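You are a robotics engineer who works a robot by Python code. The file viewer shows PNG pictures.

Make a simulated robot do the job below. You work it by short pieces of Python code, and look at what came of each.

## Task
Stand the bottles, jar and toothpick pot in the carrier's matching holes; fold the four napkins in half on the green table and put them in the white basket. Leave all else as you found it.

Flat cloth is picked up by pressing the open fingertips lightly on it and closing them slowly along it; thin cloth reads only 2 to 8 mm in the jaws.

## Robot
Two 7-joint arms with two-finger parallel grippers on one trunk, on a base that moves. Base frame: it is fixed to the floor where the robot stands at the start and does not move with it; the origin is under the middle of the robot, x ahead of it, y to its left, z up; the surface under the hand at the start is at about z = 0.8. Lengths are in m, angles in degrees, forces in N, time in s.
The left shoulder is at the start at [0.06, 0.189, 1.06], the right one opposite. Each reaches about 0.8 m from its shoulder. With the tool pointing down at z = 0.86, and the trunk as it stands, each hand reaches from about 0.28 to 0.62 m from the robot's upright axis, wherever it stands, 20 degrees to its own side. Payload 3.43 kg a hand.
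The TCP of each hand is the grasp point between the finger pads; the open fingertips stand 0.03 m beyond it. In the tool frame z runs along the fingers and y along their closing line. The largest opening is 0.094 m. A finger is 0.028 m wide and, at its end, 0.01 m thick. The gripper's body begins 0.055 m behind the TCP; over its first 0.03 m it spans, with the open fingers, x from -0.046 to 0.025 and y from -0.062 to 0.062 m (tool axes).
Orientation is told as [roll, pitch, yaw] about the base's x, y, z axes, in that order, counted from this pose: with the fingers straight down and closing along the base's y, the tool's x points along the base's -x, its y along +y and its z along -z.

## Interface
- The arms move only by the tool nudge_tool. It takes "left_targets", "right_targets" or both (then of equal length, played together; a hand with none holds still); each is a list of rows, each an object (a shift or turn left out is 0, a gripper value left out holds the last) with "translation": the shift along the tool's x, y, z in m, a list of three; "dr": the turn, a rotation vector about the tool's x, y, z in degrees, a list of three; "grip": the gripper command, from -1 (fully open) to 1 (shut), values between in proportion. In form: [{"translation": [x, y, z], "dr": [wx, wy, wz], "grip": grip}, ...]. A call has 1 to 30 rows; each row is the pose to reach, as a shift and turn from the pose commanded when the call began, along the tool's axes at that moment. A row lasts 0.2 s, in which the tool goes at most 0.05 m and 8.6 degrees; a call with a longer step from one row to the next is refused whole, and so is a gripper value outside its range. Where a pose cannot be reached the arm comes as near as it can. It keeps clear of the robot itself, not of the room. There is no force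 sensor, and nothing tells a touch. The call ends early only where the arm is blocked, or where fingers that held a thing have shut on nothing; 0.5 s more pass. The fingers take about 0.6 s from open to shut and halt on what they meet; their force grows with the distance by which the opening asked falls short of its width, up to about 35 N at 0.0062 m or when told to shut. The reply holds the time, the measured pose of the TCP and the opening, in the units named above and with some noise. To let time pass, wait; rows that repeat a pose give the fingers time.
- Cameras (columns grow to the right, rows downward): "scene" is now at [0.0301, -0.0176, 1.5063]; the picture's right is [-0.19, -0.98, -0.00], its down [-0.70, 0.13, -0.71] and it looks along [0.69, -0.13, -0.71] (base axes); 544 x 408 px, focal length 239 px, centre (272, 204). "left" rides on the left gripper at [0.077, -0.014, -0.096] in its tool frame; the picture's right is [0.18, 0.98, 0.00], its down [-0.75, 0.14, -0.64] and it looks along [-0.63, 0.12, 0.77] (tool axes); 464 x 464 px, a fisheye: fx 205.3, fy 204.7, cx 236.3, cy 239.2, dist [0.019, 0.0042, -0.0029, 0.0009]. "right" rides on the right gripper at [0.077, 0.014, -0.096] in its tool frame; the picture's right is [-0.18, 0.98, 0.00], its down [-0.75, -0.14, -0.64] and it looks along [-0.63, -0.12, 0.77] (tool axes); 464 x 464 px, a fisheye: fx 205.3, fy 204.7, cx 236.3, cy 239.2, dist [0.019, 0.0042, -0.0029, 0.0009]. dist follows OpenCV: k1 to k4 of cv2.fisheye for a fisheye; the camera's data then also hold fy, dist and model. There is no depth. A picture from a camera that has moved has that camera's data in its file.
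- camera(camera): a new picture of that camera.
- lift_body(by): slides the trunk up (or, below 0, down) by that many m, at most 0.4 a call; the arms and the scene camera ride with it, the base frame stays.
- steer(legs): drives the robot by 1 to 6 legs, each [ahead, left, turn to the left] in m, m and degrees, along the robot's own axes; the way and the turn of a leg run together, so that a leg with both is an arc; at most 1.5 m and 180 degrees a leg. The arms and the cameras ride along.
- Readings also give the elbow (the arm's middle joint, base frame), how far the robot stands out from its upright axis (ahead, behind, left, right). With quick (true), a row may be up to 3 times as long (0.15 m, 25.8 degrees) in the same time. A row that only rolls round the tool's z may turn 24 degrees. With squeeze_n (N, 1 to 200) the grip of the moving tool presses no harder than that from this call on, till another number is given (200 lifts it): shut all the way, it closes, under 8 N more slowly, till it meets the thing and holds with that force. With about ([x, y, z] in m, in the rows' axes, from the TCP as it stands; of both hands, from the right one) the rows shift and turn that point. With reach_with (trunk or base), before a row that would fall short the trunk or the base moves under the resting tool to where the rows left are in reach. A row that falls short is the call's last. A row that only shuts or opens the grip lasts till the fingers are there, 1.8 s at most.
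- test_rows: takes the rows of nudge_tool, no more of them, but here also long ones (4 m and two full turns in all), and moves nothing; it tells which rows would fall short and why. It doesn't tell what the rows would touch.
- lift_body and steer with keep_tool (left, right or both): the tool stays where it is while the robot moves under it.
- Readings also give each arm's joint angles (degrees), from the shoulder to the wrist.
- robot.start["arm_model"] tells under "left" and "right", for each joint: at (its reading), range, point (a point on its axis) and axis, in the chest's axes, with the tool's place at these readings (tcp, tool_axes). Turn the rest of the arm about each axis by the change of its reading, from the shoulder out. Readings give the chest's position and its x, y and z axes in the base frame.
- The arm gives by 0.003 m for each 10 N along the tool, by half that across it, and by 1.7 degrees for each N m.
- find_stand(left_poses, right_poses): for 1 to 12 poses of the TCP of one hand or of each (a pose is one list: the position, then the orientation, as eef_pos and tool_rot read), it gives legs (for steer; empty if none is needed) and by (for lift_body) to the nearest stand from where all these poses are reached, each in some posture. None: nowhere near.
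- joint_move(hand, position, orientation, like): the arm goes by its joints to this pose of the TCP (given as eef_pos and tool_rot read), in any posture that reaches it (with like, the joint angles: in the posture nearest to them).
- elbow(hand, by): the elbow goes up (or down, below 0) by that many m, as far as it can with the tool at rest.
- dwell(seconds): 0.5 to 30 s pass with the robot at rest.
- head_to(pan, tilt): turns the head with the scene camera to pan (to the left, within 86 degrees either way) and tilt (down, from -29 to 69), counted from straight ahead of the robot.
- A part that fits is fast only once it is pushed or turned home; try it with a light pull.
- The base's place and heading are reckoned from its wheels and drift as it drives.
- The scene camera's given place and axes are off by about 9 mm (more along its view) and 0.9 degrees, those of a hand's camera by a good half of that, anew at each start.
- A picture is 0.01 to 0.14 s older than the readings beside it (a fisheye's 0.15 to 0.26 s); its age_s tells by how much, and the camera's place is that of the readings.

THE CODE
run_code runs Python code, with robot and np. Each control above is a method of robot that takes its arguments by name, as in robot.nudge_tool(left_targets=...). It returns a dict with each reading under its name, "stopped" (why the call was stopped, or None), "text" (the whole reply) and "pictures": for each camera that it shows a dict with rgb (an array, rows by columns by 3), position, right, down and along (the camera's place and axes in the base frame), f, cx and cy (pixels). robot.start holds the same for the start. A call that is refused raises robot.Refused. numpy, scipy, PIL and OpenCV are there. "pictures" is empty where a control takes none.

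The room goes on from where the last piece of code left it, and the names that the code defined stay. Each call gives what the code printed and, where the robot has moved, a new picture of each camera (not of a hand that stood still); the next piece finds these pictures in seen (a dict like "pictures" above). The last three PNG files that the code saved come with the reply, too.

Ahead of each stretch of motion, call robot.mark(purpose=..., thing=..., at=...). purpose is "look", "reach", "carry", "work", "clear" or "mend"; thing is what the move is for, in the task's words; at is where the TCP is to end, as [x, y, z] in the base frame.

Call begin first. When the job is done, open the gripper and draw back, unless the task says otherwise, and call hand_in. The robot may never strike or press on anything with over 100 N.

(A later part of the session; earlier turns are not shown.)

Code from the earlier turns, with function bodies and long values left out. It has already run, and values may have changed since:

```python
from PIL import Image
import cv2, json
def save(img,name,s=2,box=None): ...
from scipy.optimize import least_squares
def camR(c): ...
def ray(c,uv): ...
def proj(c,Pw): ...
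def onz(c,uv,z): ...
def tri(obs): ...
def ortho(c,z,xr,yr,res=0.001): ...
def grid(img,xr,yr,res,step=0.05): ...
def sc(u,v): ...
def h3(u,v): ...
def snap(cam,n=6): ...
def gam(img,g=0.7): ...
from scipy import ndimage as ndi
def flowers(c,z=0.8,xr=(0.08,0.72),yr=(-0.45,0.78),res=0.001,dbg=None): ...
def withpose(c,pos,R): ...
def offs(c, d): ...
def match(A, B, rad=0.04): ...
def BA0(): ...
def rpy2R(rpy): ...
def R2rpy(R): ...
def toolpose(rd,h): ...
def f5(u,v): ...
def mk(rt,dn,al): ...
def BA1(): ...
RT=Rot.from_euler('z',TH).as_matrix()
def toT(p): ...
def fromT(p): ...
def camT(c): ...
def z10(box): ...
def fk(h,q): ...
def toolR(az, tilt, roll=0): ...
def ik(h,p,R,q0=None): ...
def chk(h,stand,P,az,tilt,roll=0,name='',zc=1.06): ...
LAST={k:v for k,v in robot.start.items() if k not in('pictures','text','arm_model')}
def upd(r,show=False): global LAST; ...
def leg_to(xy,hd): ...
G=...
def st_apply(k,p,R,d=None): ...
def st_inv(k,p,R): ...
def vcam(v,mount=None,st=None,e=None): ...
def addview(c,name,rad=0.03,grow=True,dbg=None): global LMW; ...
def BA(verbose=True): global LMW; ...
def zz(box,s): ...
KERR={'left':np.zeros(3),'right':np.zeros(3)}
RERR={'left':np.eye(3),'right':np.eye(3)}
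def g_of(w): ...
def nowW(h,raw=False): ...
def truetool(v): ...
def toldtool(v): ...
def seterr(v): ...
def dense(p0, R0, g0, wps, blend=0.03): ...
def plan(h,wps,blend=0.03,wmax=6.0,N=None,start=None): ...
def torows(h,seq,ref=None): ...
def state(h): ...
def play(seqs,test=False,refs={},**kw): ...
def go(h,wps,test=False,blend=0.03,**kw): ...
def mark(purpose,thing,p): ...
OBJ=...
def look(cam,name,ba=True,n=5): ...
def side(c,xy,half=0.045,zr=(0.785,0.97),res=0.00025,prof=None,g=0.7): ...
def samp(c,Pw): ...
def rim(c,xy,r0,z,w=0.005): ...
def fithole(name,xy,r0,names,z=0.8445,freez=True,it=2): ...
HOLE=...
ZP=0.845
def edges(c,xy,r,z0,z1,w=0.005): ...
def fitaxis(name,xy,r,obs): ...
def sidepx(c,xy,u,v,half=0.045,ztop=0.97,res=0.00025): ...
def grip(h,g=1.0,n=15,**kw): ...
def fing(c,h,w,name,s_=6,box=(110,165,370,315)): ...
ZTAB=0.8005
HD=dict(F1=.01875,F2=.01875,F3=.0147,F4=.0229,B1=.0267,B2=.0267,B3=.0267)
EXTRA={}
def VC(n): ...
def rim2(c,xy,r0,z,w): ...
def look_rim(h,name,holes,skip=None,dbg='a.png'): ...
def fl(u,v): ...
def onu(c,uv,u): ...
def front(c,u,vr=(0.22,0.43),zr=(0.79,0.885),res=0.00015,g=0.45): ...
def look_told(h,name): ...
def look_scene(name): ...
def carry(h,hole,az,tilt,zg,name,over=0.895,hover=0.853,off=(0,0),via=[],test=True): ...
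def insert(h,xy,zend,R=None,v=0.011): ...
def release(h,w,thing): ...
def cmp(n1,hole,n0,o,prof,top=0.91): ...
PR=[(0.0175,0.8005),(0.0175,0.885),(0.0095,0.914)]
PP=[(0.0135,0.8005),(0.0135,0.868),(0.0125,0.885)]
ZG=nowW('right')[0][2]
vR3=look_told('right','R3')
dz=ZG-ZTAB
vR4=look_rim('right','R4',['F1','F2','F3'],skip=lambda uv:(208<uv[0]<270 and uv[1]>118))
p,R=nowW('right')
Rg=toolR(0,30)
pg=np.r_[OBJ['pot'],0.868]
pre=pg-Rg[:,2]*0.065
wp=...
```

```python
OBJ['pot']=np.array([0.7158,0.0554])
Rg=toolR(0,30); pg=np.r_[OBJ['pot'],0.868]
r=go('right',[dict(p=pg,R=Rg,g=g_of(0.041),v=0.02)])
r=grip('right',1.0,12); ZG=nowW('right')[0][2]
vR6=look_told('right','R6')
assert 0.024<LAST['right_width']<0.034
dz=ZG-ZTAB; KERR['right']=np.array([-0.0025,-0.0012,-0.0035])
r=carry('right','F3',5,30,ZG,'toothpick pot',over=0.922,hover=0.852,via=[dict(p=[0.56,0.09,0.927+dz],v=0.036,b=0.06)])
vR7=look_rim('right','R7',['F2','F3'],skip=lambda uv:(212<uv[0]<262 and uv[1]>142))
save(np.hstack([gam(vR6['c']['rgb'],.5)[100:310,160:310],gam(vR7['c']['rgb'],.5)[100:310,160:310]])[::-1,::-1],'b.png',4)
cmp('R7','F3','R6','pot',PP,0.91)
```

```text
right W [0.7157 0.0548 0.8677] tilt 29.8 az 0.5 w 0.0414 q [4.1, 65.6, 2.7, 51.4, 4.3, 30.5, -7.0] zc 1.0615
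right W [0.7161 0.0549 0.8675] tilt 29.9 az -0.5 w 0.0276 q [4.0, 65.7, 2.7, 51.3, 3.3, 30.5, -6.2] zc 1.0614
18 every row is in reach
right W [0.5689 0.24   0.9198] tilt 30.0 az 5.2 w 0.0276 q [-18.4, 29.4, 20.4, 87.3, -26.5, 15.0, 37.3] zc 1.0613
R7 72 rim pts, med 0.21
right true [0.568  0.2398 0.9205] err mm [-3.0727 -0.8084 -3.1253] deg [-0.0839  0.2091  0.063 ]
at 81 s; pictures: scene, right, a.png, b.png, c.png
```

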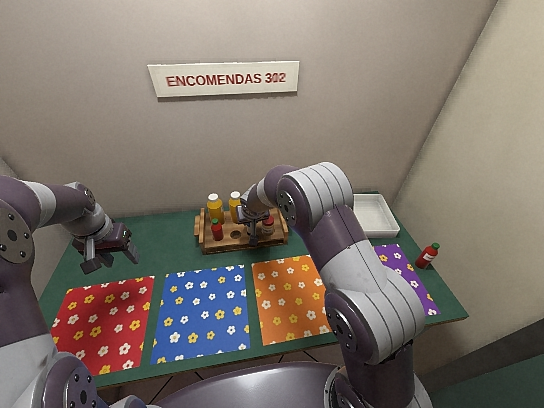

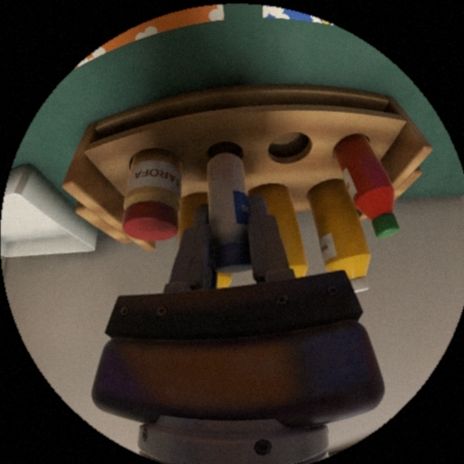

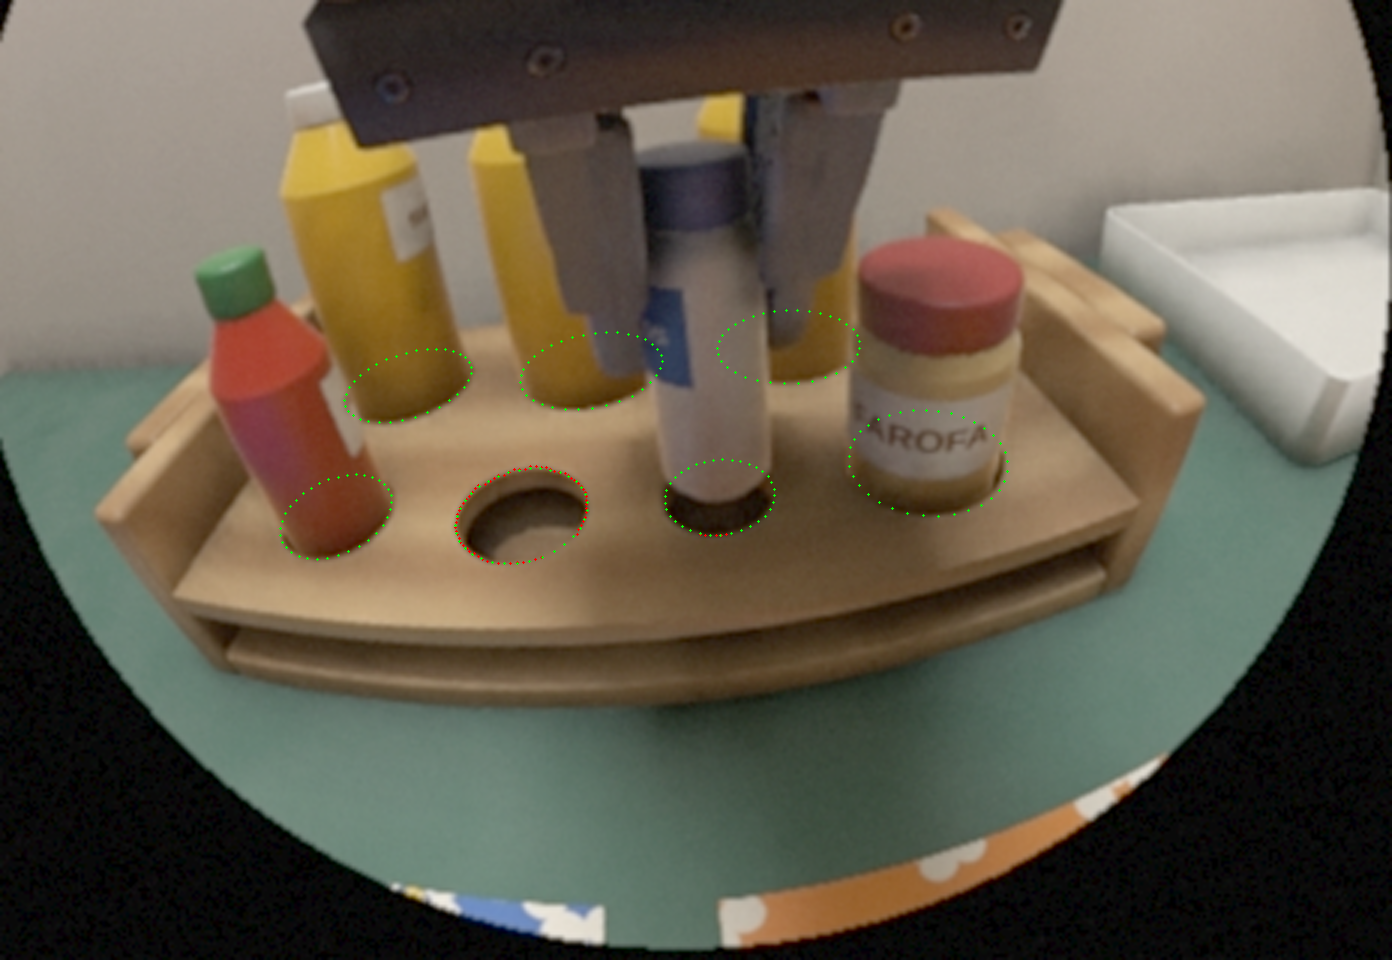

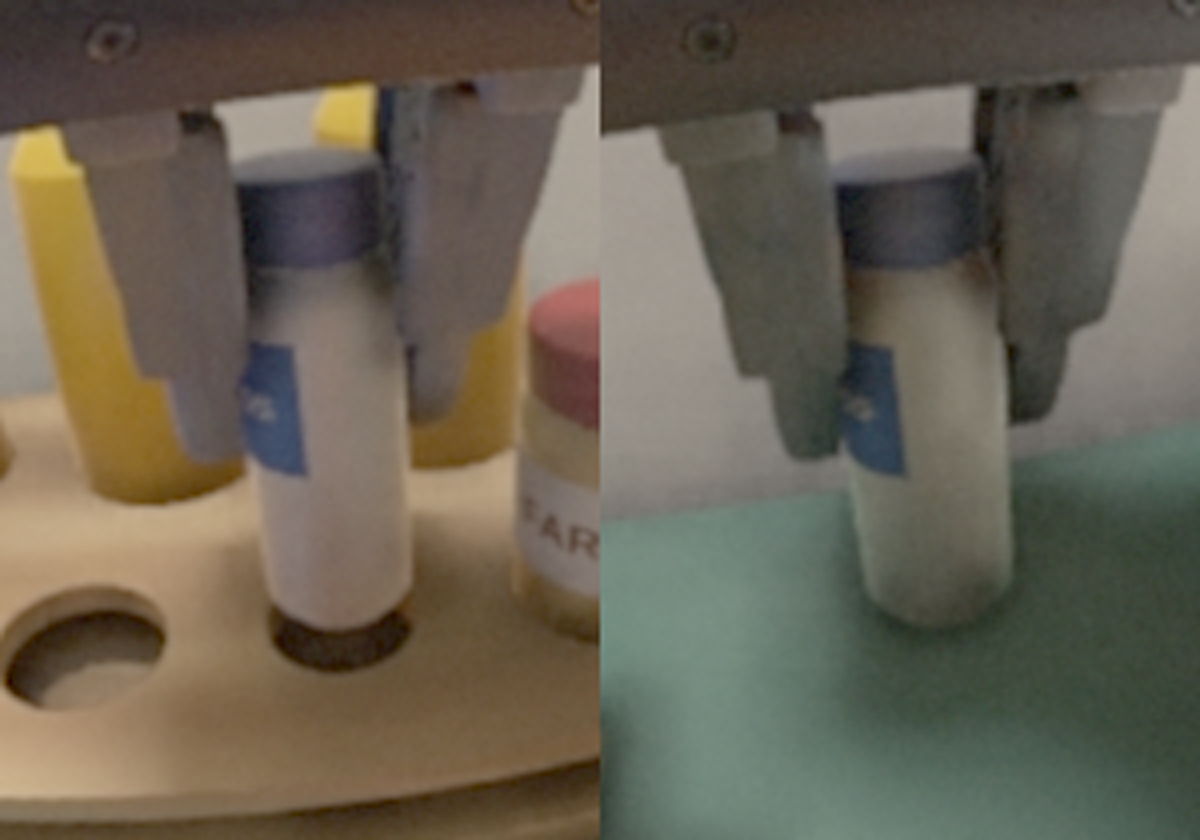

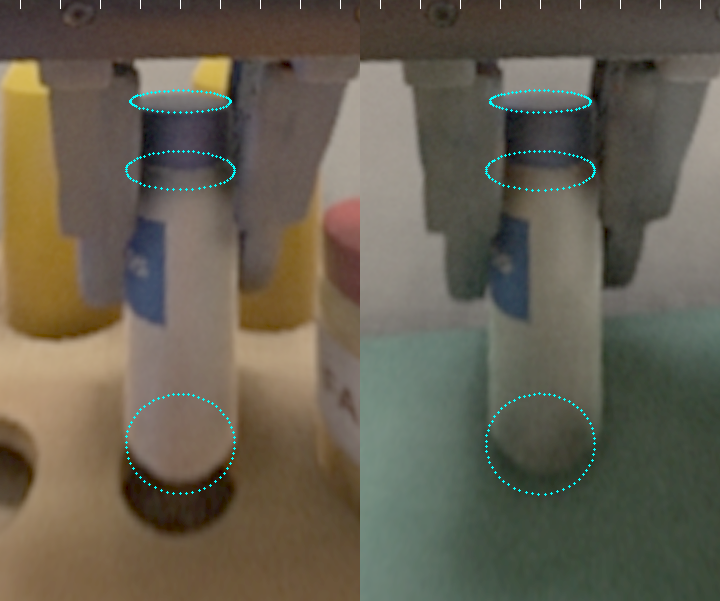

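```python
r=insert('right',(0.5692,0.2403),0.8812,toolR(5,30))
OBJ['red2']=fitaxis('red2',OBJ['red2'],0.0178,[('right0',0.82,0.88,'b'),('R1',0.82,0.88,'b')])
vS6=look_scene('S6')
OBJ['red2']=fitaxis('red2',(0.381,-0.3135),0.0178,[('right0',0.83,0.87,'b'),('R1',0.83,0.87,'b'),('S6',0.82,0.85,'b')])
Image.fromarray(np.hstack([side(VC(n),OBJ[o],zr=(0.76,0.93),prof=pf,g=.6,half=0.04) for n,o,pf in (('right0','red2',PR),('R1','red2',PR),('S6','red2',PR),('scene0','red2',PR))])).save('a.png')
save(gam(VC('S6')['rgb']),'b.png',5,(344,150,544,408))
```

```text
right W [0.5694 0.2396 0.8818] tilt 30.0 az 4.8 w 0.0276 q [-18.3, 32.2, 25.0, 84.6, -38.7, 10.9, 49.8] zc 1.063
short by 0.6 mm
red2 [ 0.3765 -0.3058] +- [2.098  4.0231] ['right0 az-60 off -0.1 d 34.4', 'R1 az-68 off 0.0 d 35.1']
red2 [ 0.3771 -0.3076] +- [2.0522 3.8642] ['right0 az-60 off 0.4 d 35.7', 'R1 az-68 off 0.0 d 35.0', 'S6 az-60 off -0.5 d 33.9']
at 83 s; pictures: scene, right, a.png, b.png
```

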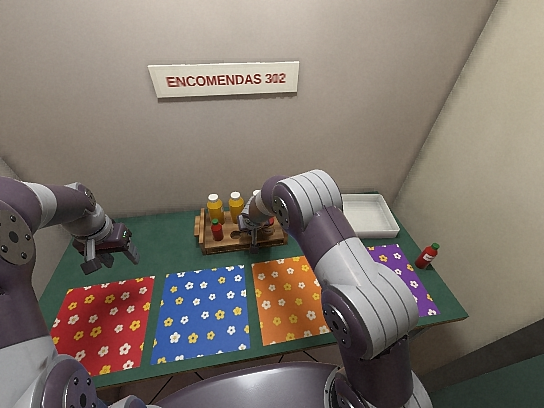

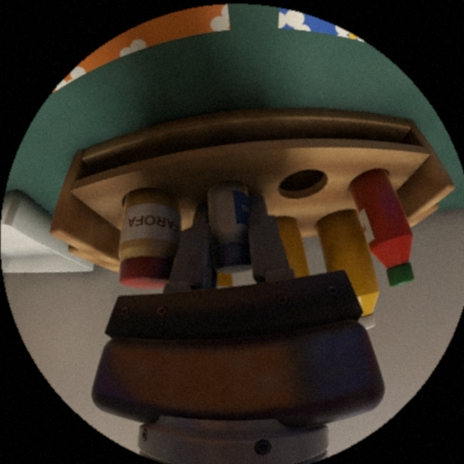

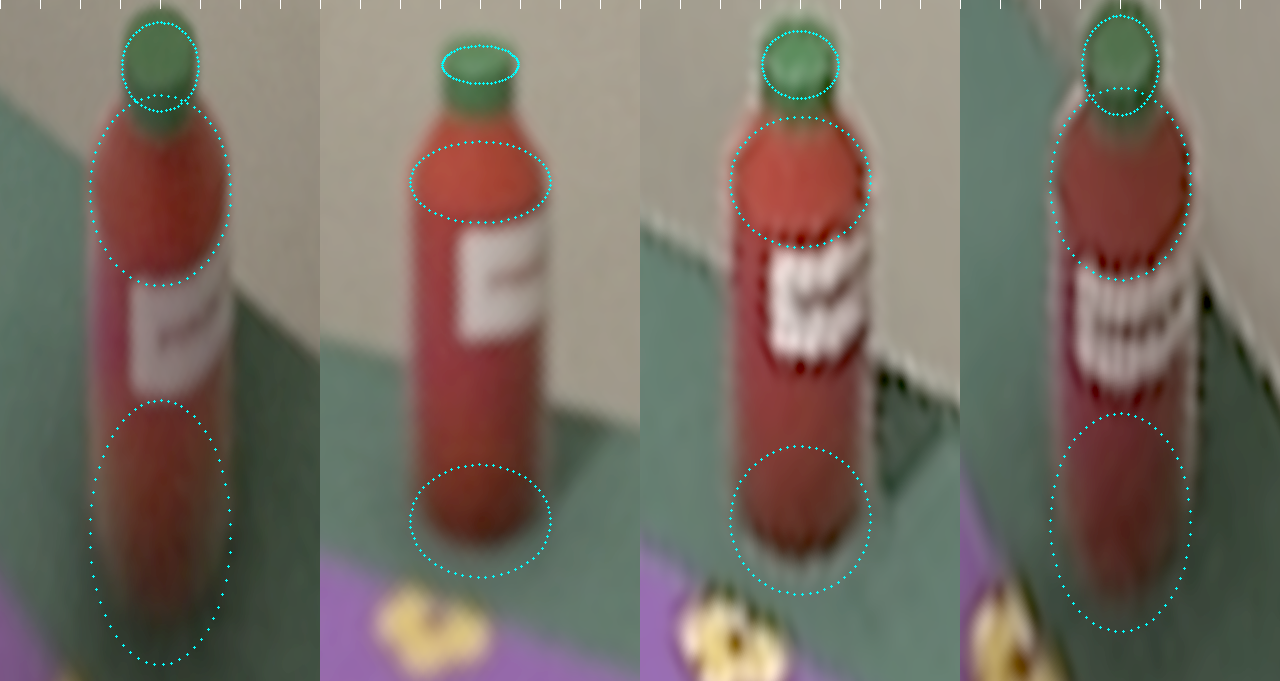

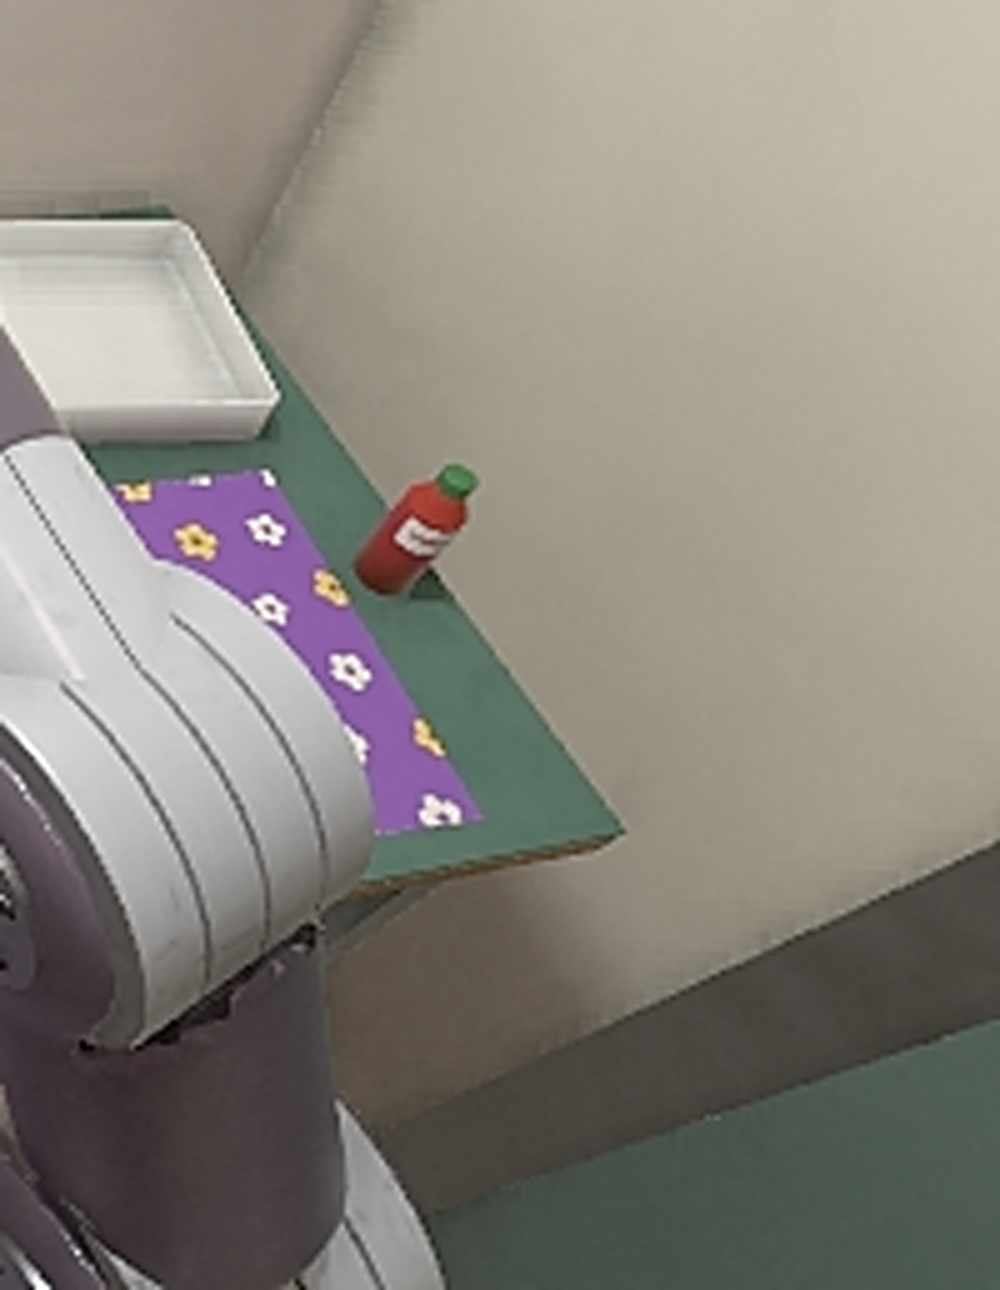

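```python
s5=zz((344,150),5); c=VC('S6')
print('corner line',[onu(c,s5(*uv),0.77) for uv in ((250,268),(320,130),(380,5))])
print('door floor',onz(VC('R1'),h3(402,286),0),onz(VC('R1'),h3(360,110),0))
for uv in ((385,1130),(995,845),(440,1212),(995,1020)):
    d=ray(c,s5(*uv)); print(uv,'az',np.degrees(np.arctan2(d[1],d[0])),[ (c['position']+d*(vv-c['position'][1])/d[1]) for vv in (-0.45,-0.55)])
print('cam',c['position'])
print('corner in L15',[onu(VC('L15'),fl(*uv),0.77) for uv in ((1345,335),(1375,270))], 'R5',onu(VC('R5'),(19,235),0.77))
print('table corner',onz(c,s5(625,830),ZTAB),onz(c,s5(168,208),ZTAB))
```

```text
corner line [array([ 0.77  , -0.4861,  0.6903]), array([ 0.77  , -0.4833,  0.8628]), array([ 0.77  , -0.478 ,  0.9914])]
door floor [ 0.0862 -0.4565  0.    ] [-0.2692 -0.446   0.    ]
(385, 1130) az -81.74120163742295 [array([ 0.1422, -0.45  ,  0.2234]), array([ 0.1567, -0.55  ,  0.0451])]
(995, 845) az -81.62963055470144 [array([ 0.1436, -0.45  ,  0.8958]), array([ 0.1583, -0.55  ,  0.8109])]
(440, 1212) az -86.594423124626 [array([ 0.0806, -0.45  ,  0.2438]), array([ 0.0865, -0.55  ,  0.0683])]
(995, 1020) az -86.3723606610092 [array([ 0.0834, -0.45  ,  0.8245]), array([ 0.0897, -0.55  ,  0.7297])]
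cam [0.0378 0.2696 1.5065]
corner in L15 [array([ 0.77  , -0.4916,  0.8035]), array([ 0.77  , -0.5021,  0.8743])] R5 [ 0.77   -0.4767  0.7945]
table corner [ 0.2029 -0.3533  0.8005] [ 0.7547 -0.3511  0.8005]
at 83 s; pictures: none, as the robot has not moved
```

```python
r=release('right',0.036,'toothpick pot')
OBJ['red2']=np.array([0.3783,-0.310])
KERR['right']=np.array([-0.002,-0.0005,-0.002]); RERR['right']=np.eye(3)
p,R=nowW('right')
Rg=toolR(-52,25); pg=np.r_[OBJ['red2'],0.872]; pre=pg-Rg[:,2]*0.085
wp=[dict(p=p-R[:,2]*0.095,v=0.028,b=0.025),dict(p=[0.51,-0.04,0.975],R=toolR(-18,25),g=g_of(0.056),v=0.043,b=0.13),dict(p=pre,R=Rg,v=0.042)]
go('right',wp+[dict(p=pg)],test=True)
mark('reach','second red bottle',pg)
r=go('right',wp)
vR8=look('right','R8')
Image.fromarray(np.hstack([side(VC(n),OBJ[o],zr=(0.76,0.93),prof=pf,g=.6,half=0.04) for n,o,pf in (('R8','red2',PR),('R1','red2',PR))])).save('a.png')
```

```text
right W [0.5692 0.2391 0.8816] tilt 30.1 az 5.6 w 0.0357 q [-18.1, 32.4, 24.5, 85.2, -37.8, 10.2, 48.9] zc 1.063
20 every row is in reach
right W [ 0.3544 -0.281   0.9506] tilt 25.2 az -52.0 w 0.0546 q [51.7, 22.3, 14.6, 101.1, -0.6, 16.8, 1.0] zc 1.063
R8 flowers 8 used 8
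z 0.8005 +- 0.0014 rms 0.47 stands {0: array([0., 0., 0.]), 1: array([-0.0032,  0.0009,  0.0082])}
right true [ 0.3533 -0.2773  0.9515] err mm [-1.7745  2.3126 -1.1895] deg [ 0.0262 -0.0495  0.0471]
at 87 s; pictures: scene, right, a.png
```

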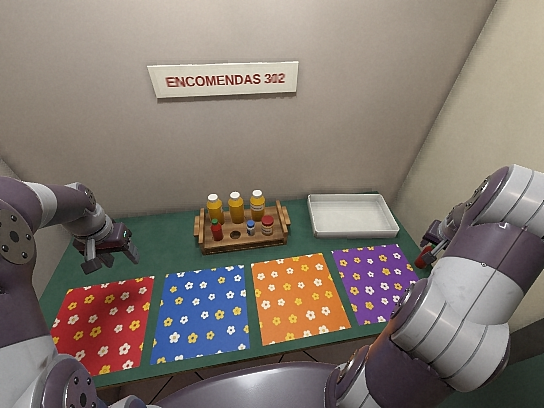

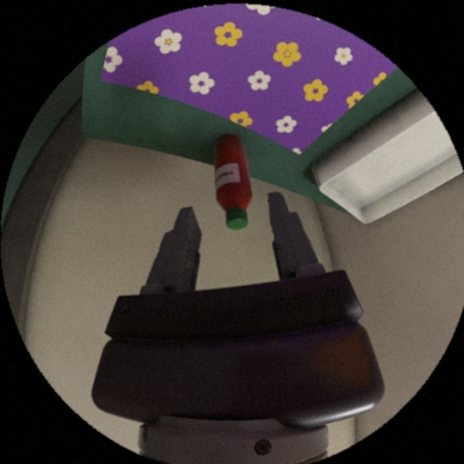

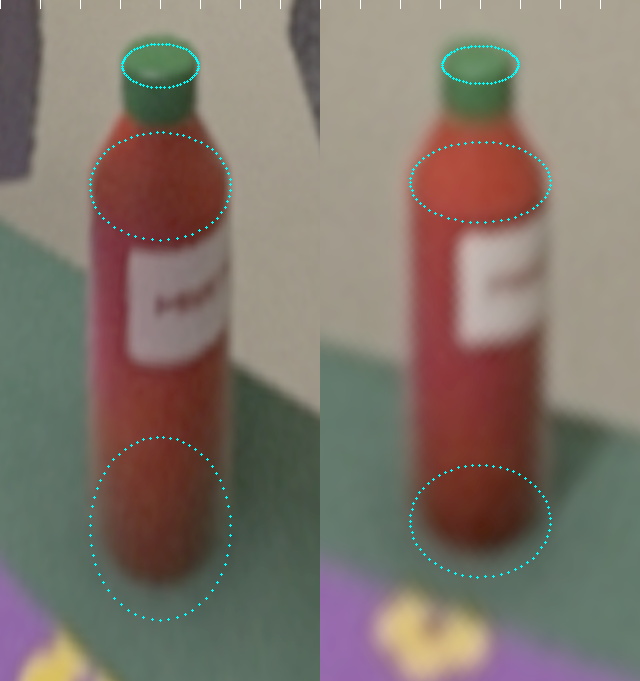

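```python
OBJ['red2']=np.array([0.379,-0.3108])
Rg=toolR(-52,25); pg=np.r_[OBJ['red2'],0.872]
r=go('right',[dict(p=pg,R=Rg,g=g_of(0.049),v=0.021)])
r=grip('right',1.0,12); ZG=nowW('right')[0][2]
vR9=look_told('right','R9')
assert 0.032<LAST['right_width']<0.042
dz=ZG-ZTAB; KERR['right']=np.array([-0.002,-0.0026,-0.0035]); RERR['right']=np.eye(3)
r=carry('right','F2',7,25,ZG,'second red bottle',over=0.924,hover=0.852,via=[dict(p=[0.51,-0.03,0.93+dz],R=toolR(-18,25),v=0.04,b=0.13)])
vR10=look_rim('right','R10',['F2'],skip=lambda uv:(205<uv[0]<262 and uv[1]>140))
save(np.hstack([gam(vR9['c']['rgb'],.5)[100:310,160:310],gam(vR10['c']['rgb'],.5)[100:310,160:310]])[::-1,::-1],'b.png',4)
cmp('R10','F2','R9','red2',PR,0.93)
```

```text
right W [ 0.3788 -0.3101  0.8717] tilt 24.7 az -52.0 w 0.0507 q [51.8, 37.1, 16.3, 90.0, -1.1, 11.8, 1.3] zc 1.063
right W [ 0.3791 -0.3101  0.8711] tilt 24.8 az -52.8 w 0.0375 q [51.6, 37.1, 16.3, 90.0, -2.9, 11.7, 3.6] zc 1.063
27 every row is in reach
right W [0.5675 0.2943 0.923 ] tilt 24.9 az 6.7 w 0.0375 q [-24.1, 36.1, 14.5, 80.6, -17.0, 25.8, 30.9] zc 1.063
Traceback (most recent call last):
  File "code48", line 10, in <module>
    vR10=look_rim('right','R10',['F2'],skip=lambda uv:(205<uv[0]<262 and uv[1]>140))
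  File "code23", line 28, in look_rim
    s=least_squares(res,v['e'],x_scale=0.001); v['e']=s.x
  File "code23", line 25, in res
    q=vcam(v,e=e); d=D@camR(q).T; X=q['position']+d*((ZP-q['position'][2])/d[:,2])[:,None]
                     ~^~~~~~~~~~
ValueError: matmul: Input operand 1 has a mismatch in its core dimension 0, with gufunc signature (n?,k),(k,m?)->(n?,m?) (size 3 is different from 0)
at 98 s; pictures: scene, right
```

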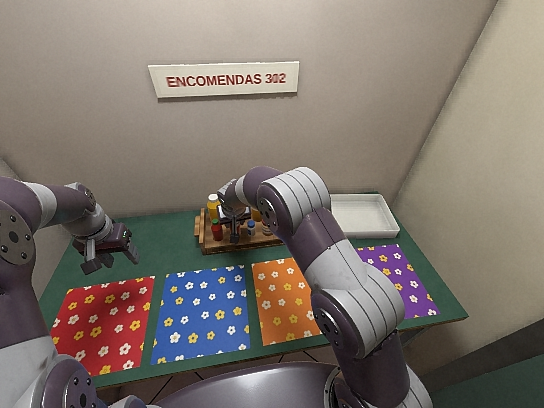

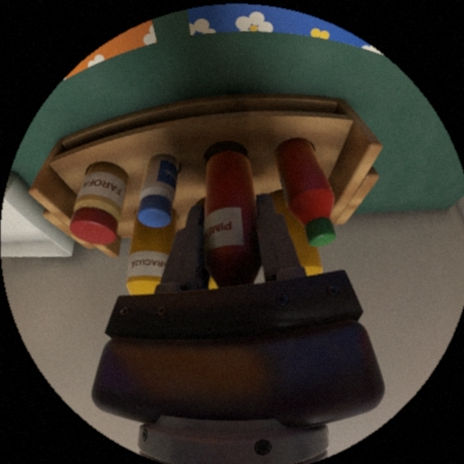

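```python
vR10=look_told('right','R10')
save(np.hstack([gam(vR9['c']['rgb'],.5)[100:310,160:310],gam(vR10['c']['rgb'],.5)[100:310,160:310]])[::-1,::-1],'b.png',4)
zb=nowW('right')[0][2]-ZG
Image.fromarray(np.hstack([side(VC('R10'),HOLE['F2'],zr=(0.76+zb,0.93+zb),prof=[(a,b+zb) for a,b in PR]+[(0.01875,ZP)],g=0.45),side(VC('R9'),OBJ['red2'],zr=(0.76,0.93),prof=PR,g=0.5)])).save('c.png')
xr=(0.50,0.64); yr=(0.12,0.42); im=gam(ortho(VC('R10'),ZP,xr,yr,0.00025),0.45).copy()
for k in ('F1','F2','F3','F4'): cv2.circle(im,(int(round((yr[1]-HOLE[k][1])/0.00025)),int(round((xr[1]-HOLE[k][0])/0.00025))),int(round(HD[k]/0.00025)),(0,255,0),1)
Image.fromarray(im).save('a.png')
```

```text
at 98 s; pictures: b.png, c.png, a.png
```

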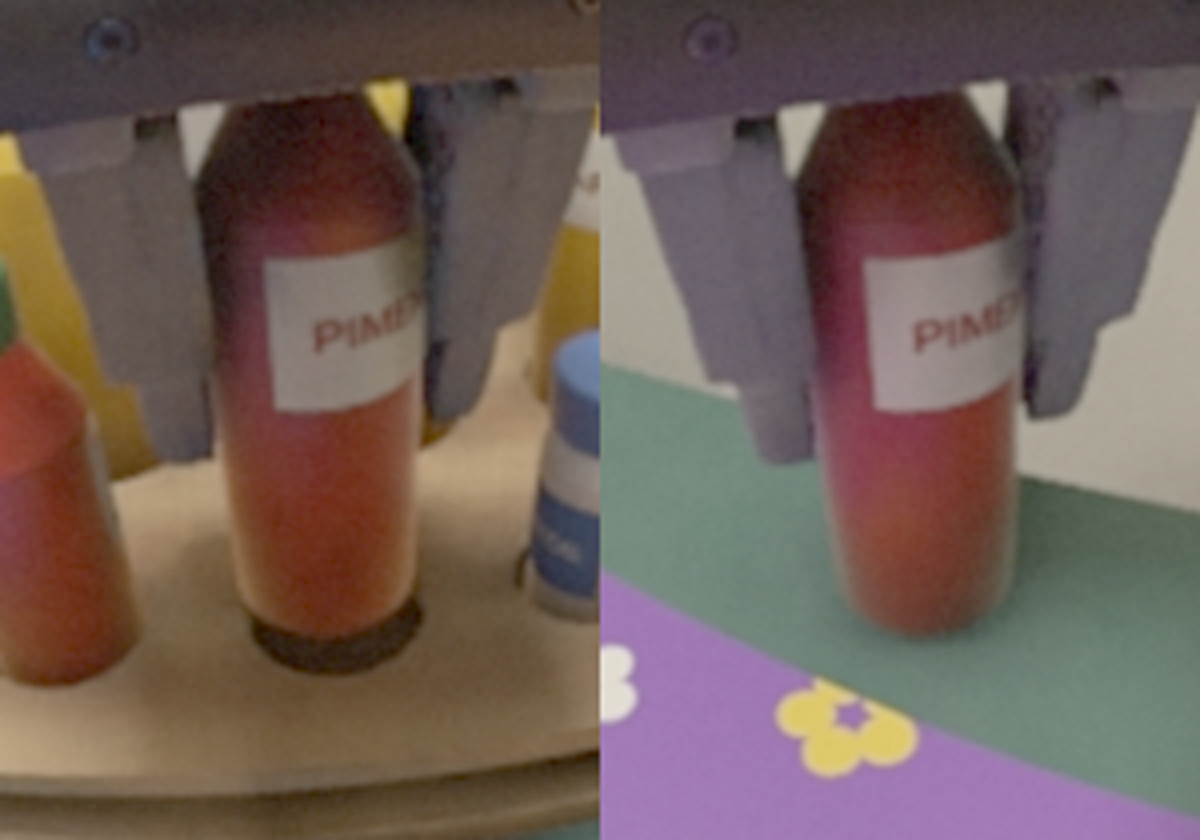

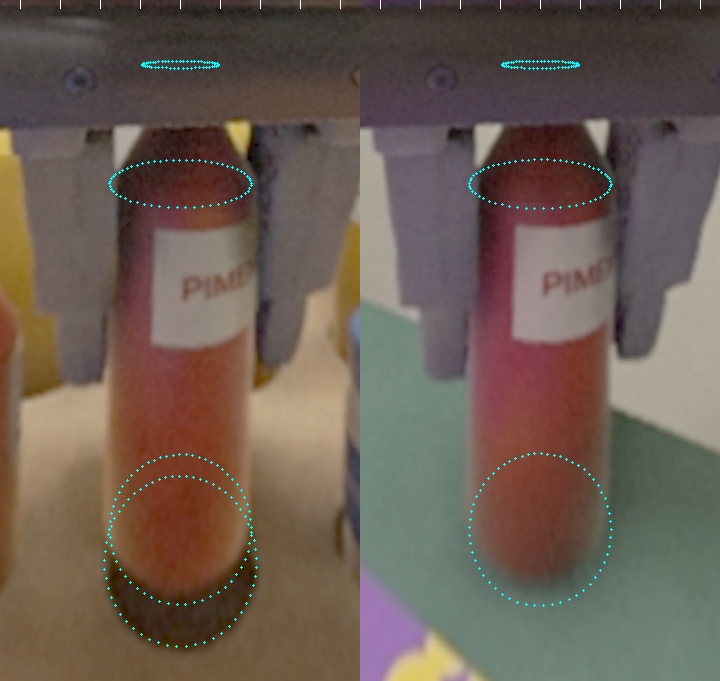

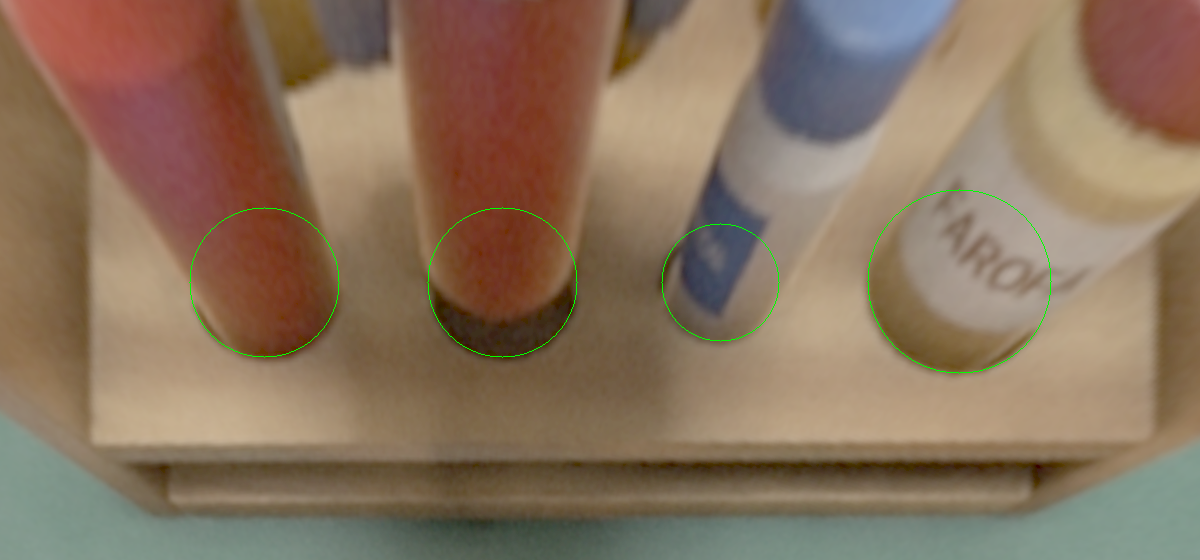

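```python
r=insert('right',(0.5687,0.2941),0.8846,toolR(7,25))
```

```text
right W [0.5691 0.2942 0.885 ] tilt 25.0 az 7.4 w 0.0375 q [-23.8, 39.3, 16.9, 79.5, -19.4, 21.1, 33.7] zc 1.063
short by 0.4 mm
at 99 s; pictures: scene, right
```

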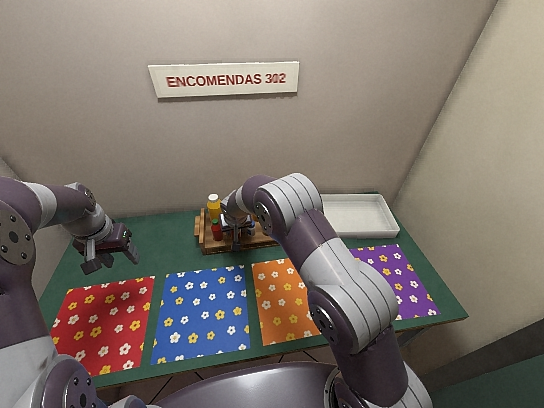

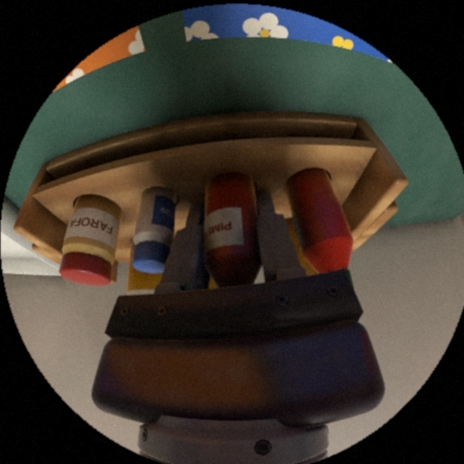

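```python
def colmask(o,name):
    hsv=cv2.cvtColor(o,cv2.COLOR_RGB2HSV).astype(float); h,s,v=hsv[...,0]*2,hsv[...,1]/255,hsv[...,2]
    return ~((h>110)&(h<185)&(s>0.12))
def corners(c,vc,z=None):
    xr=(0.207,0.495); yr=(vc-0.137,vc+0.137); res=0.0005
    o=ortho(c,G['z'] if z is None else z,xr,yr,res); m=ndi.binary_opening(ndi.binary_fill_holes(colmask(o,'')),iterations=4)
    lab,n=ndi.label(m); m=lab==lab[m.shape[0]//2,m.shape[1]//2]
    rect=cv2.minAreaRect(np.argwhere(m)[:,::-1].astype(np.float32)); b=cv2.boxPoints(rect)
    Pw=np.c_[xr[1]-b[:,1]*res,yr[1]-b[:,0]*res]; cen=Pw.mean(0); out={}
    for p in Pw: out[('F' if p[0]>cen[0] else 'N')+('L' if p[1]>cen[1] else 'R')]=p
    return out
vS7=look_scene('S7')
NAP={}
for nm,vc,n in (('purple',-0.155,'right0'),('orange',0.125,'S1'),('blue',0.403,'S7'),('red',0.68,'S7')):
    cs=corners(VC(n),vc); NAP[nm]=cs; print(nm,{k:cs[k] for k in ('FL','FR','NL','NR')})
print(corners(VC('R1'),-0.155))
for ub,zc in ((-0.12,1.06),(-0.10,1.12)):
    st=(ub,0); print(ub,zc)
    for u,z,t in ((0.468,0.83,0),(0.35,0.95,15),(0.25,0.87,30),(0.225,0.84,30),(0.225,0.84,45),(0.345,0.83,0)):
        chk('left',st,(u,0.085,z),0,t,zc=zc)
```

```text
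purple {'FL': array([ 0.4956, -0.0181], dtype=float32), 'FR': array([ 0.4859, -0.2917], dtype=float32), 'NL': array([ 0.2287, -0.0087], dtype=float32), 'NR': array([ 0.219 , -0.2823], dtype=float32)}
orange {'FL': array([0.4898, 0.258 ], dtype=float32), 'FR': array([ 0.495 , -0.0115], dtype=float32), 'NL': array([0.2197, 0.2528], dtype=float32), 'NR': array([ 0.2249, -0.0167], dtype=float32)}
blue {'FL': array([0.4817, 0.5322], dtype=float32), 'FR': array([0.4781, 0.2734], dtype=float32), 'NL': array([0.2245, 0.5358], dtype=float32), 'NR': array([0.2209, 0.277 ], dtype=float32)}
red {'FL': array([0.4779, 0.8224], dtype=float32), 'FR': array([0.4832, 0.5583], dtype=float32), 'NL': array([0.2043, 0.8169], dtype=float32), 'NR': array([0.2096, 0.5528], dtype=float32)}
{'NL': array([ 0.2271, -0.0216], dtype=float32), 'FL': array([ 0.5017, -0.0303], dtype=float32), 'FR': array([ 0.4934, -0.292 ], dtype=float32), 'NR': array([ 0.2188, -0.2833], dtype=float32)}
-0.12 1.06
 left (0.468, 0.085, 0.83) 0 0 err 0.0 [-11.  63.   2.  61.  -0.  54.  11.]
 left (0.35, 0.085, 0.95) 0 15 err 0.0 [-16.  18.  15. 105.  -9.  28.  24.]
 left (0.25, 0.085, 0.87) 0 30 err 0.0 [-27.  14.  27. 133.  33. -24.  -7.]
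 left (0.225, 0.085, 0.84) 0 30 err 0.0 [-30.  13.  38. 130.  29. -31.   1.]
 left (0.225, 0.085, 0.84) 0 45 err 0.0 [-36.  10.  54. 126.  32. -53.   7.]
 left (0.345, 0.085, 0.83) 0 0 err 0.0 [-14.  38.  17.  93.  -0.  31.  14.]
-0.1 1.12
 left (0.468, 0.085, 0.83) 0 0 err 0.0 [-12.  66.   6.  65.  -0.  44.  12.]
 left (0.35, 0.085, 0.95) 0 15 err 0.0 [-17.  19.  24. 106. -15.  17.  31.]
 left (0.25, 0.085, 0.87) 0 30 err 0.0 [-29.  17.  43. 124.  26. -34.   4.]
 left (0.225, 0.085, 0.84) 0 30 err 0.0 [-33.  10.  63. 114.  27. -36.   6.]
 left (0.225, 0.085, 0.84) 0 45 err 0.0 [-41.  20.  64. 115.  32. -60.  14.]
 left (0.345, 0.085, 0.83) 0 0 err 0.0 [-15.  43.  21.  94.  -0.  22.  15.]
at 99 s; pictures: none, as the robot has not moved
```

```python
r=release('right',0.046,'second red bottle')
p,R=nowW('right')
mark('clear','second red bottle',[0.43,0.13,0.985])
r=go('right',[dict(p=p-R[:,2]*0.10,v=0.028,b=0.025),dict(p=[0.43,0.13,0.985],R=toolR(5,5),g=g_of(0.046),v=0.04)])
vS8=look_scene('S8'); vR11=look_told('right','R11'); vL16=look_told('left','L16')
save(gam(VC('S8')['rgb']),'a.png',9,(180,180,310,265))
save(gam(vR11['c']['rgb'])[::-1,::-1],'b.png',2)
save(gam(vR8['c']['rgb'],.5)[::-1,::-1],'c.png',2)
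```

```text
right W [0.5689 0.2941 0.8851] tilt 24.9 az 7.4 w 0.0456 q [-23.8, 39.4, 16.9, 79.5, -19.4, 21.2, 33.6] zc 1.063
right W [0.4292 0.1297 0.9843] tilt 5.4 az 6.1 w 0.0456 q [-5.4, 10.4, 15.5, 105.8, 0.1, 42.7, 0.4] zc 1.063
at 102 s; pictures: scene, right, a.png, b.png, c.png
```

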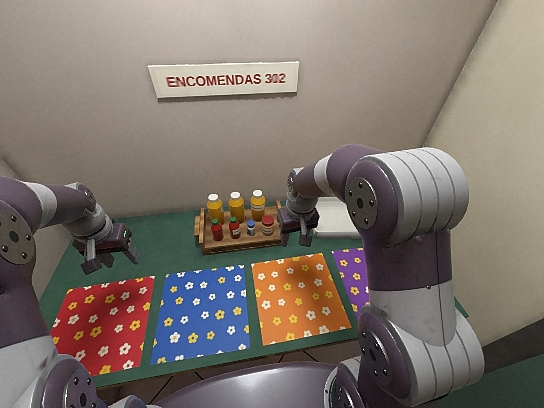

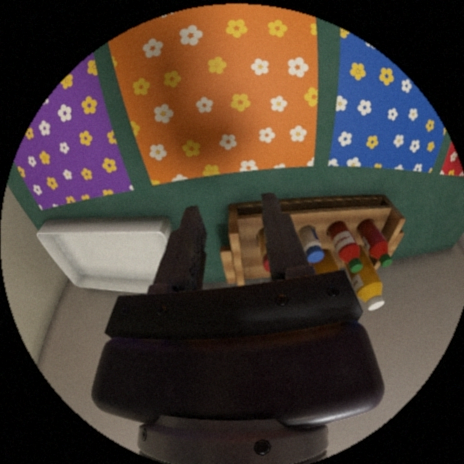

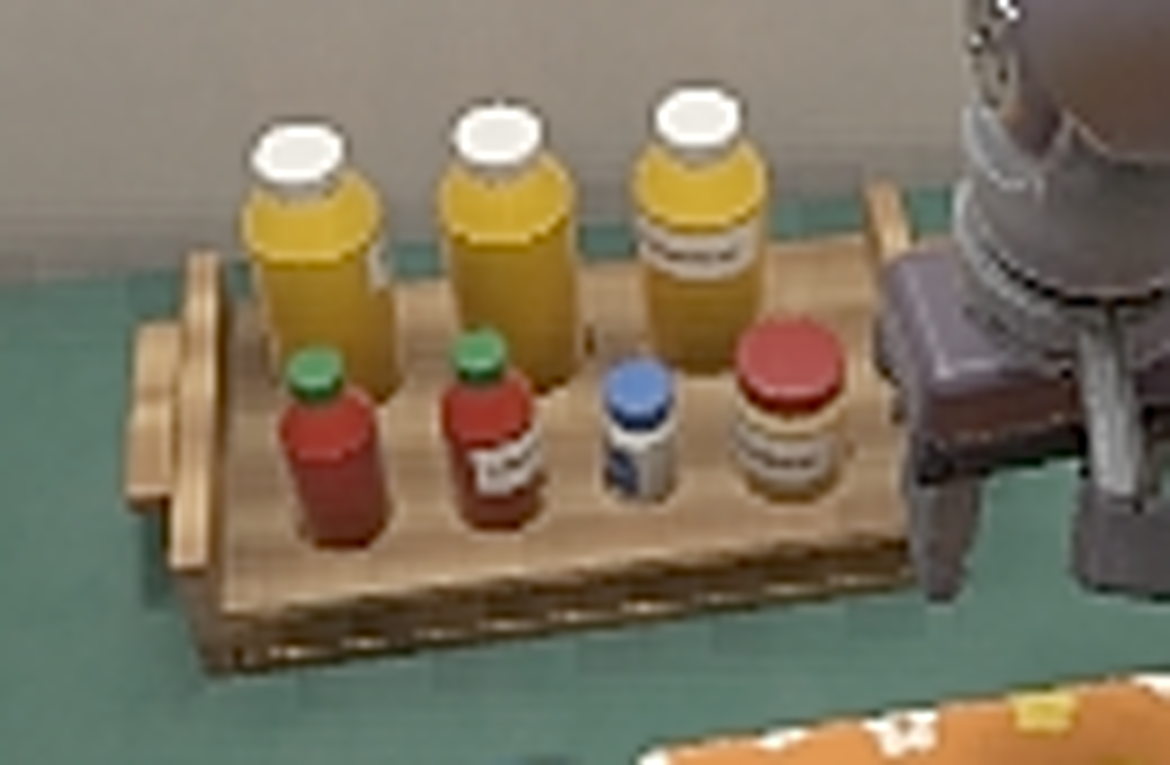

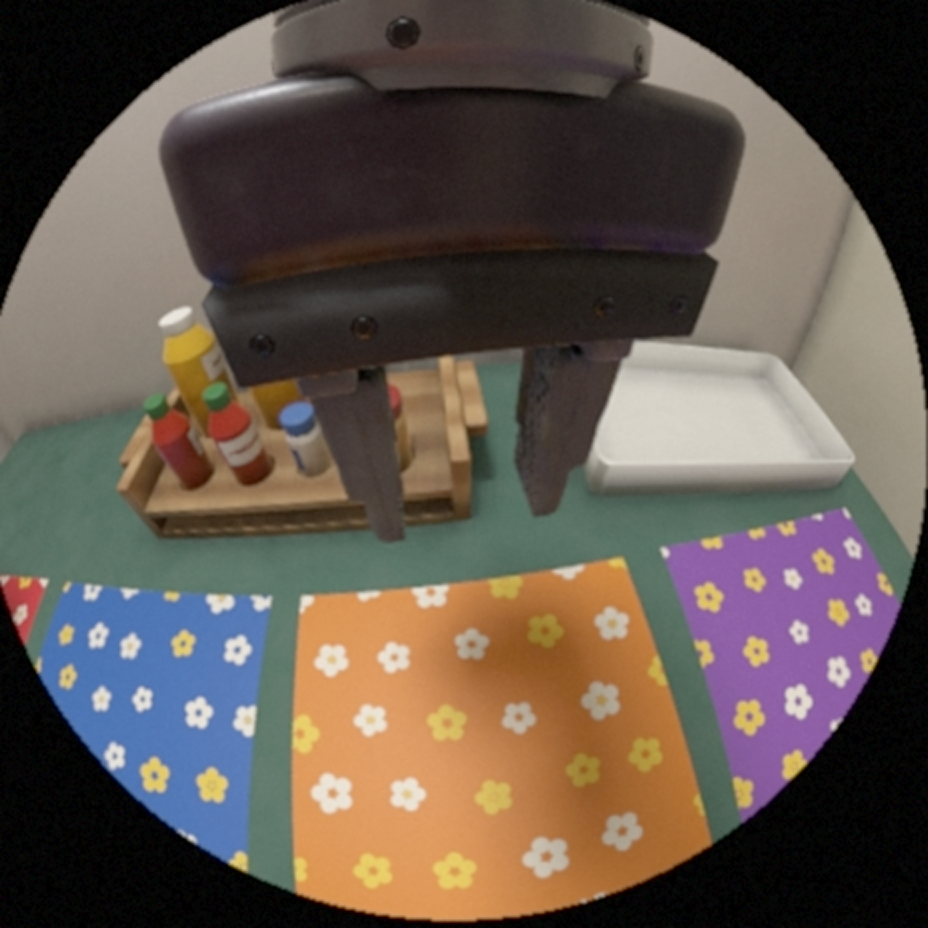

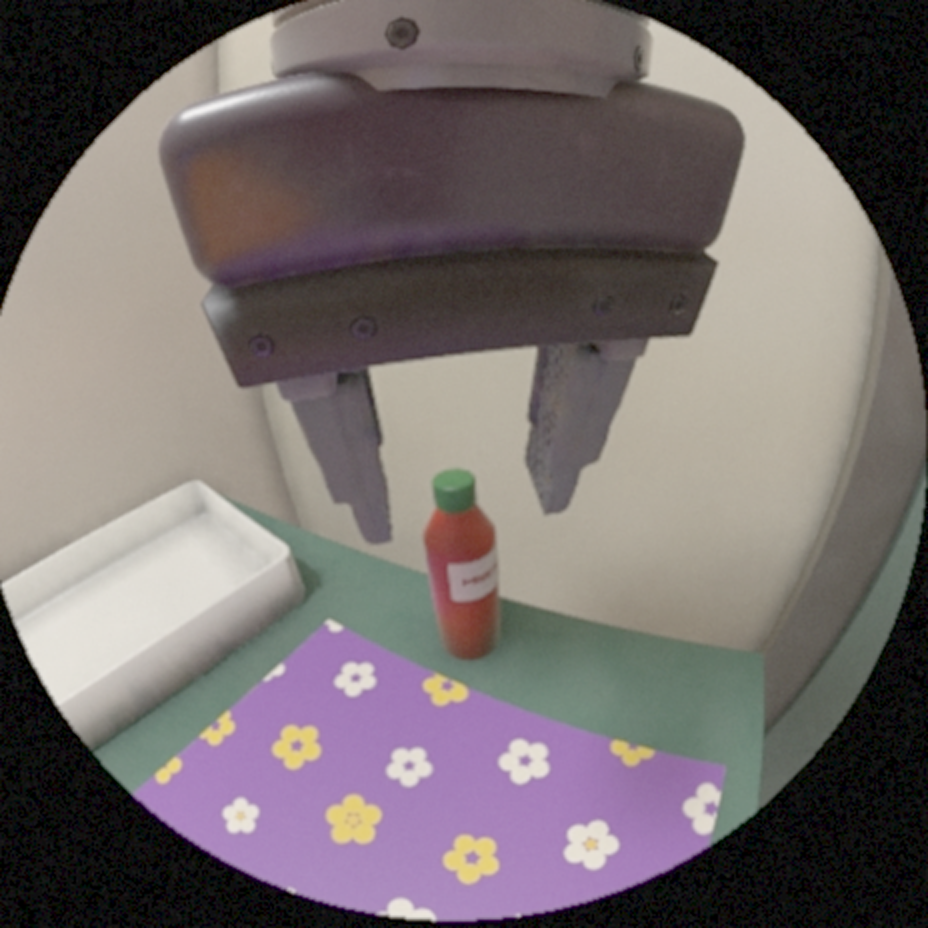

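```python
for v,n in ((vR11,'R11'),(vL16,'L16'),(vS7,'S7')):
    c=dict(v['c']); c=withpose(c,fromT(c['position']),RT@camR(c)); addview(c,n,rad=0.012); EXTRA.pop(n)
BA()
def edgefit(c,a,b,z,w=0.008):
    a=np.array(a,float); b=np.array(b,float); t=(b-a)/np.linalg.norm(b-a); n=np.array([t[1],-t[0]]); ss=np.arange(-w,w,0.0002); ts=np.linspace(0.08,0.92,40)
    Q=a+(b-a)*ts[:,None,None]+n*ss[None,:,None]; I=samp(c,np.concatenate([Q,np.full((40,len(ss),1),z)],-1))
    g=np.linalg.norm(ndi.gaussian_filter1d(I,3,axis=1,order=1),axis=2); o=ss[g.argmax(1)]
    s=least_squares(lambda x:(x[0]+x[1]*ts-o)/0.0005,[np.median(o),0],loss='cauchy'); return a+n*s.x[0],b+n*(s.x[0]+s.x[1])
def isect(l1,l2):
    A=np.c_[l1[1]-l1[0],l2[0]-l2[1]]; t=np.linalg.solve(A,l2[0]-l1[0]); return l1[0]+t[0]*(l1[1]-l1[0])
def refine(c,cs):
    k=['FL','FR','NR','NL']; Ls=[edgefit(c,cs[k[i]],cs[k[(i+1)%4]],G['z']) for i in range(4)]
    return {k[i]:isect(Ls[i-1],Ls[i]) for i in range(4)}
N0=dict(purple=dict(FL=(0.479,-0.033),FR=(0.473,-0.284),NL=(0.229,-0.026),NR=(0.222,-0.277)),orange=dict(FL=(0.472,0.252),FR=(0.478,0.002),NL=(0.223,0.247),NR=(0.228,-0.003)),
 blue=dict(FL=(0.478,0.526),FR=(0.474,0.276),NL=(0.227,0.53),NR=(0.224,0.28)),red=dict(FL=(0.473,0.81),FR=(0.478,0.558),NL=(0.223,0.80),NR=(0.228,0.553)))
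for nm,ns in (('purple',('right0','R1')),('orange',('S7','R1')),('blue',('S7','L1')),('red',('S7','L1'))):
    o=[refine(VC(n),N0[nm]) for n in ns]; NAP[nm]={k:np.mean([a[k] for a in o],0) for k in o[0]}; print(nm,NAP[nm],max(np.abs(o[0][k]-o[1][k]).max() for k in o[0]))
c=VC('S6')
for uv in ((380,893),(435,890),(328,948),(328,915)):
    print(uv,onu(c,s5(*uv),0.24),onu(c,s5(*uv),0.27))
save(gam(VC('S7')['rgb'],0.5),'a.png',5,(60,320,330,408))
save(gam(vS6['c']['rgb'],0.5),'b.png',8,(380,290,500,408))
print(LAST['stands out'])
```

```text
R11 flowers 41 used 41
L16 flowers 29 used 29
S7 flowers 51 used 51
z 0.8010 +- 0.0012 rms 0.51 stands {0: array([0., 0., 0.]), 1: array([-0.0032,  0.0008,  0.0081])}
purple {'FL': array([ 0.4807, -0.0335]), 'FR': array([ 0.4733, -0.2846]), 'NR': array([ 0.2222, -0.2757]), 'NL': array([ 0.2306, -0.0249])} 0.000428581905595915
orange {'FL': array([0.4738, 0.2532]), 'FR': array([0.479 , 0.0002]), 'NR': array([ 0.2283, -0.0004]), 'NL': array([0.2234, 0.2481])} 0.003791986450998458
blue {'FL': array([0.4775, 0.5278]), 'FR': array([0.4733, 0.2778]), 'NR': array([0.2234, 0.2823]), 'NL': array([0.2272, 0.5319])} 0.0005145356778673005
red {'FL': array([0.4714, 0.8131]), 'FR': array([0.4775, 0.5621]), 'NR': array([0.2282, 0.5555]), 'NL': array([0.2221, 0.8052])} 0.002305056899558622
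(380, 893) [ 0.24   -0.3216  0.5989] [ 0.27   -0.4092  0.4643]
(435, 890) [ 0.24   -0.3772  0.5775] [ 0.27   -0.4732  0.4397]
(328, 948) [ 0.24   -0.3446  0.4612] [ 0.27   -0.4357  0.3062]
(328, 915) [ 0.24   -0.2961  0.5654] [ 0.27   -0.38    0.4257]
[0.48, 0.23, 0.34, 0.26]
at 102 s; pictures: a.png, b.png
```

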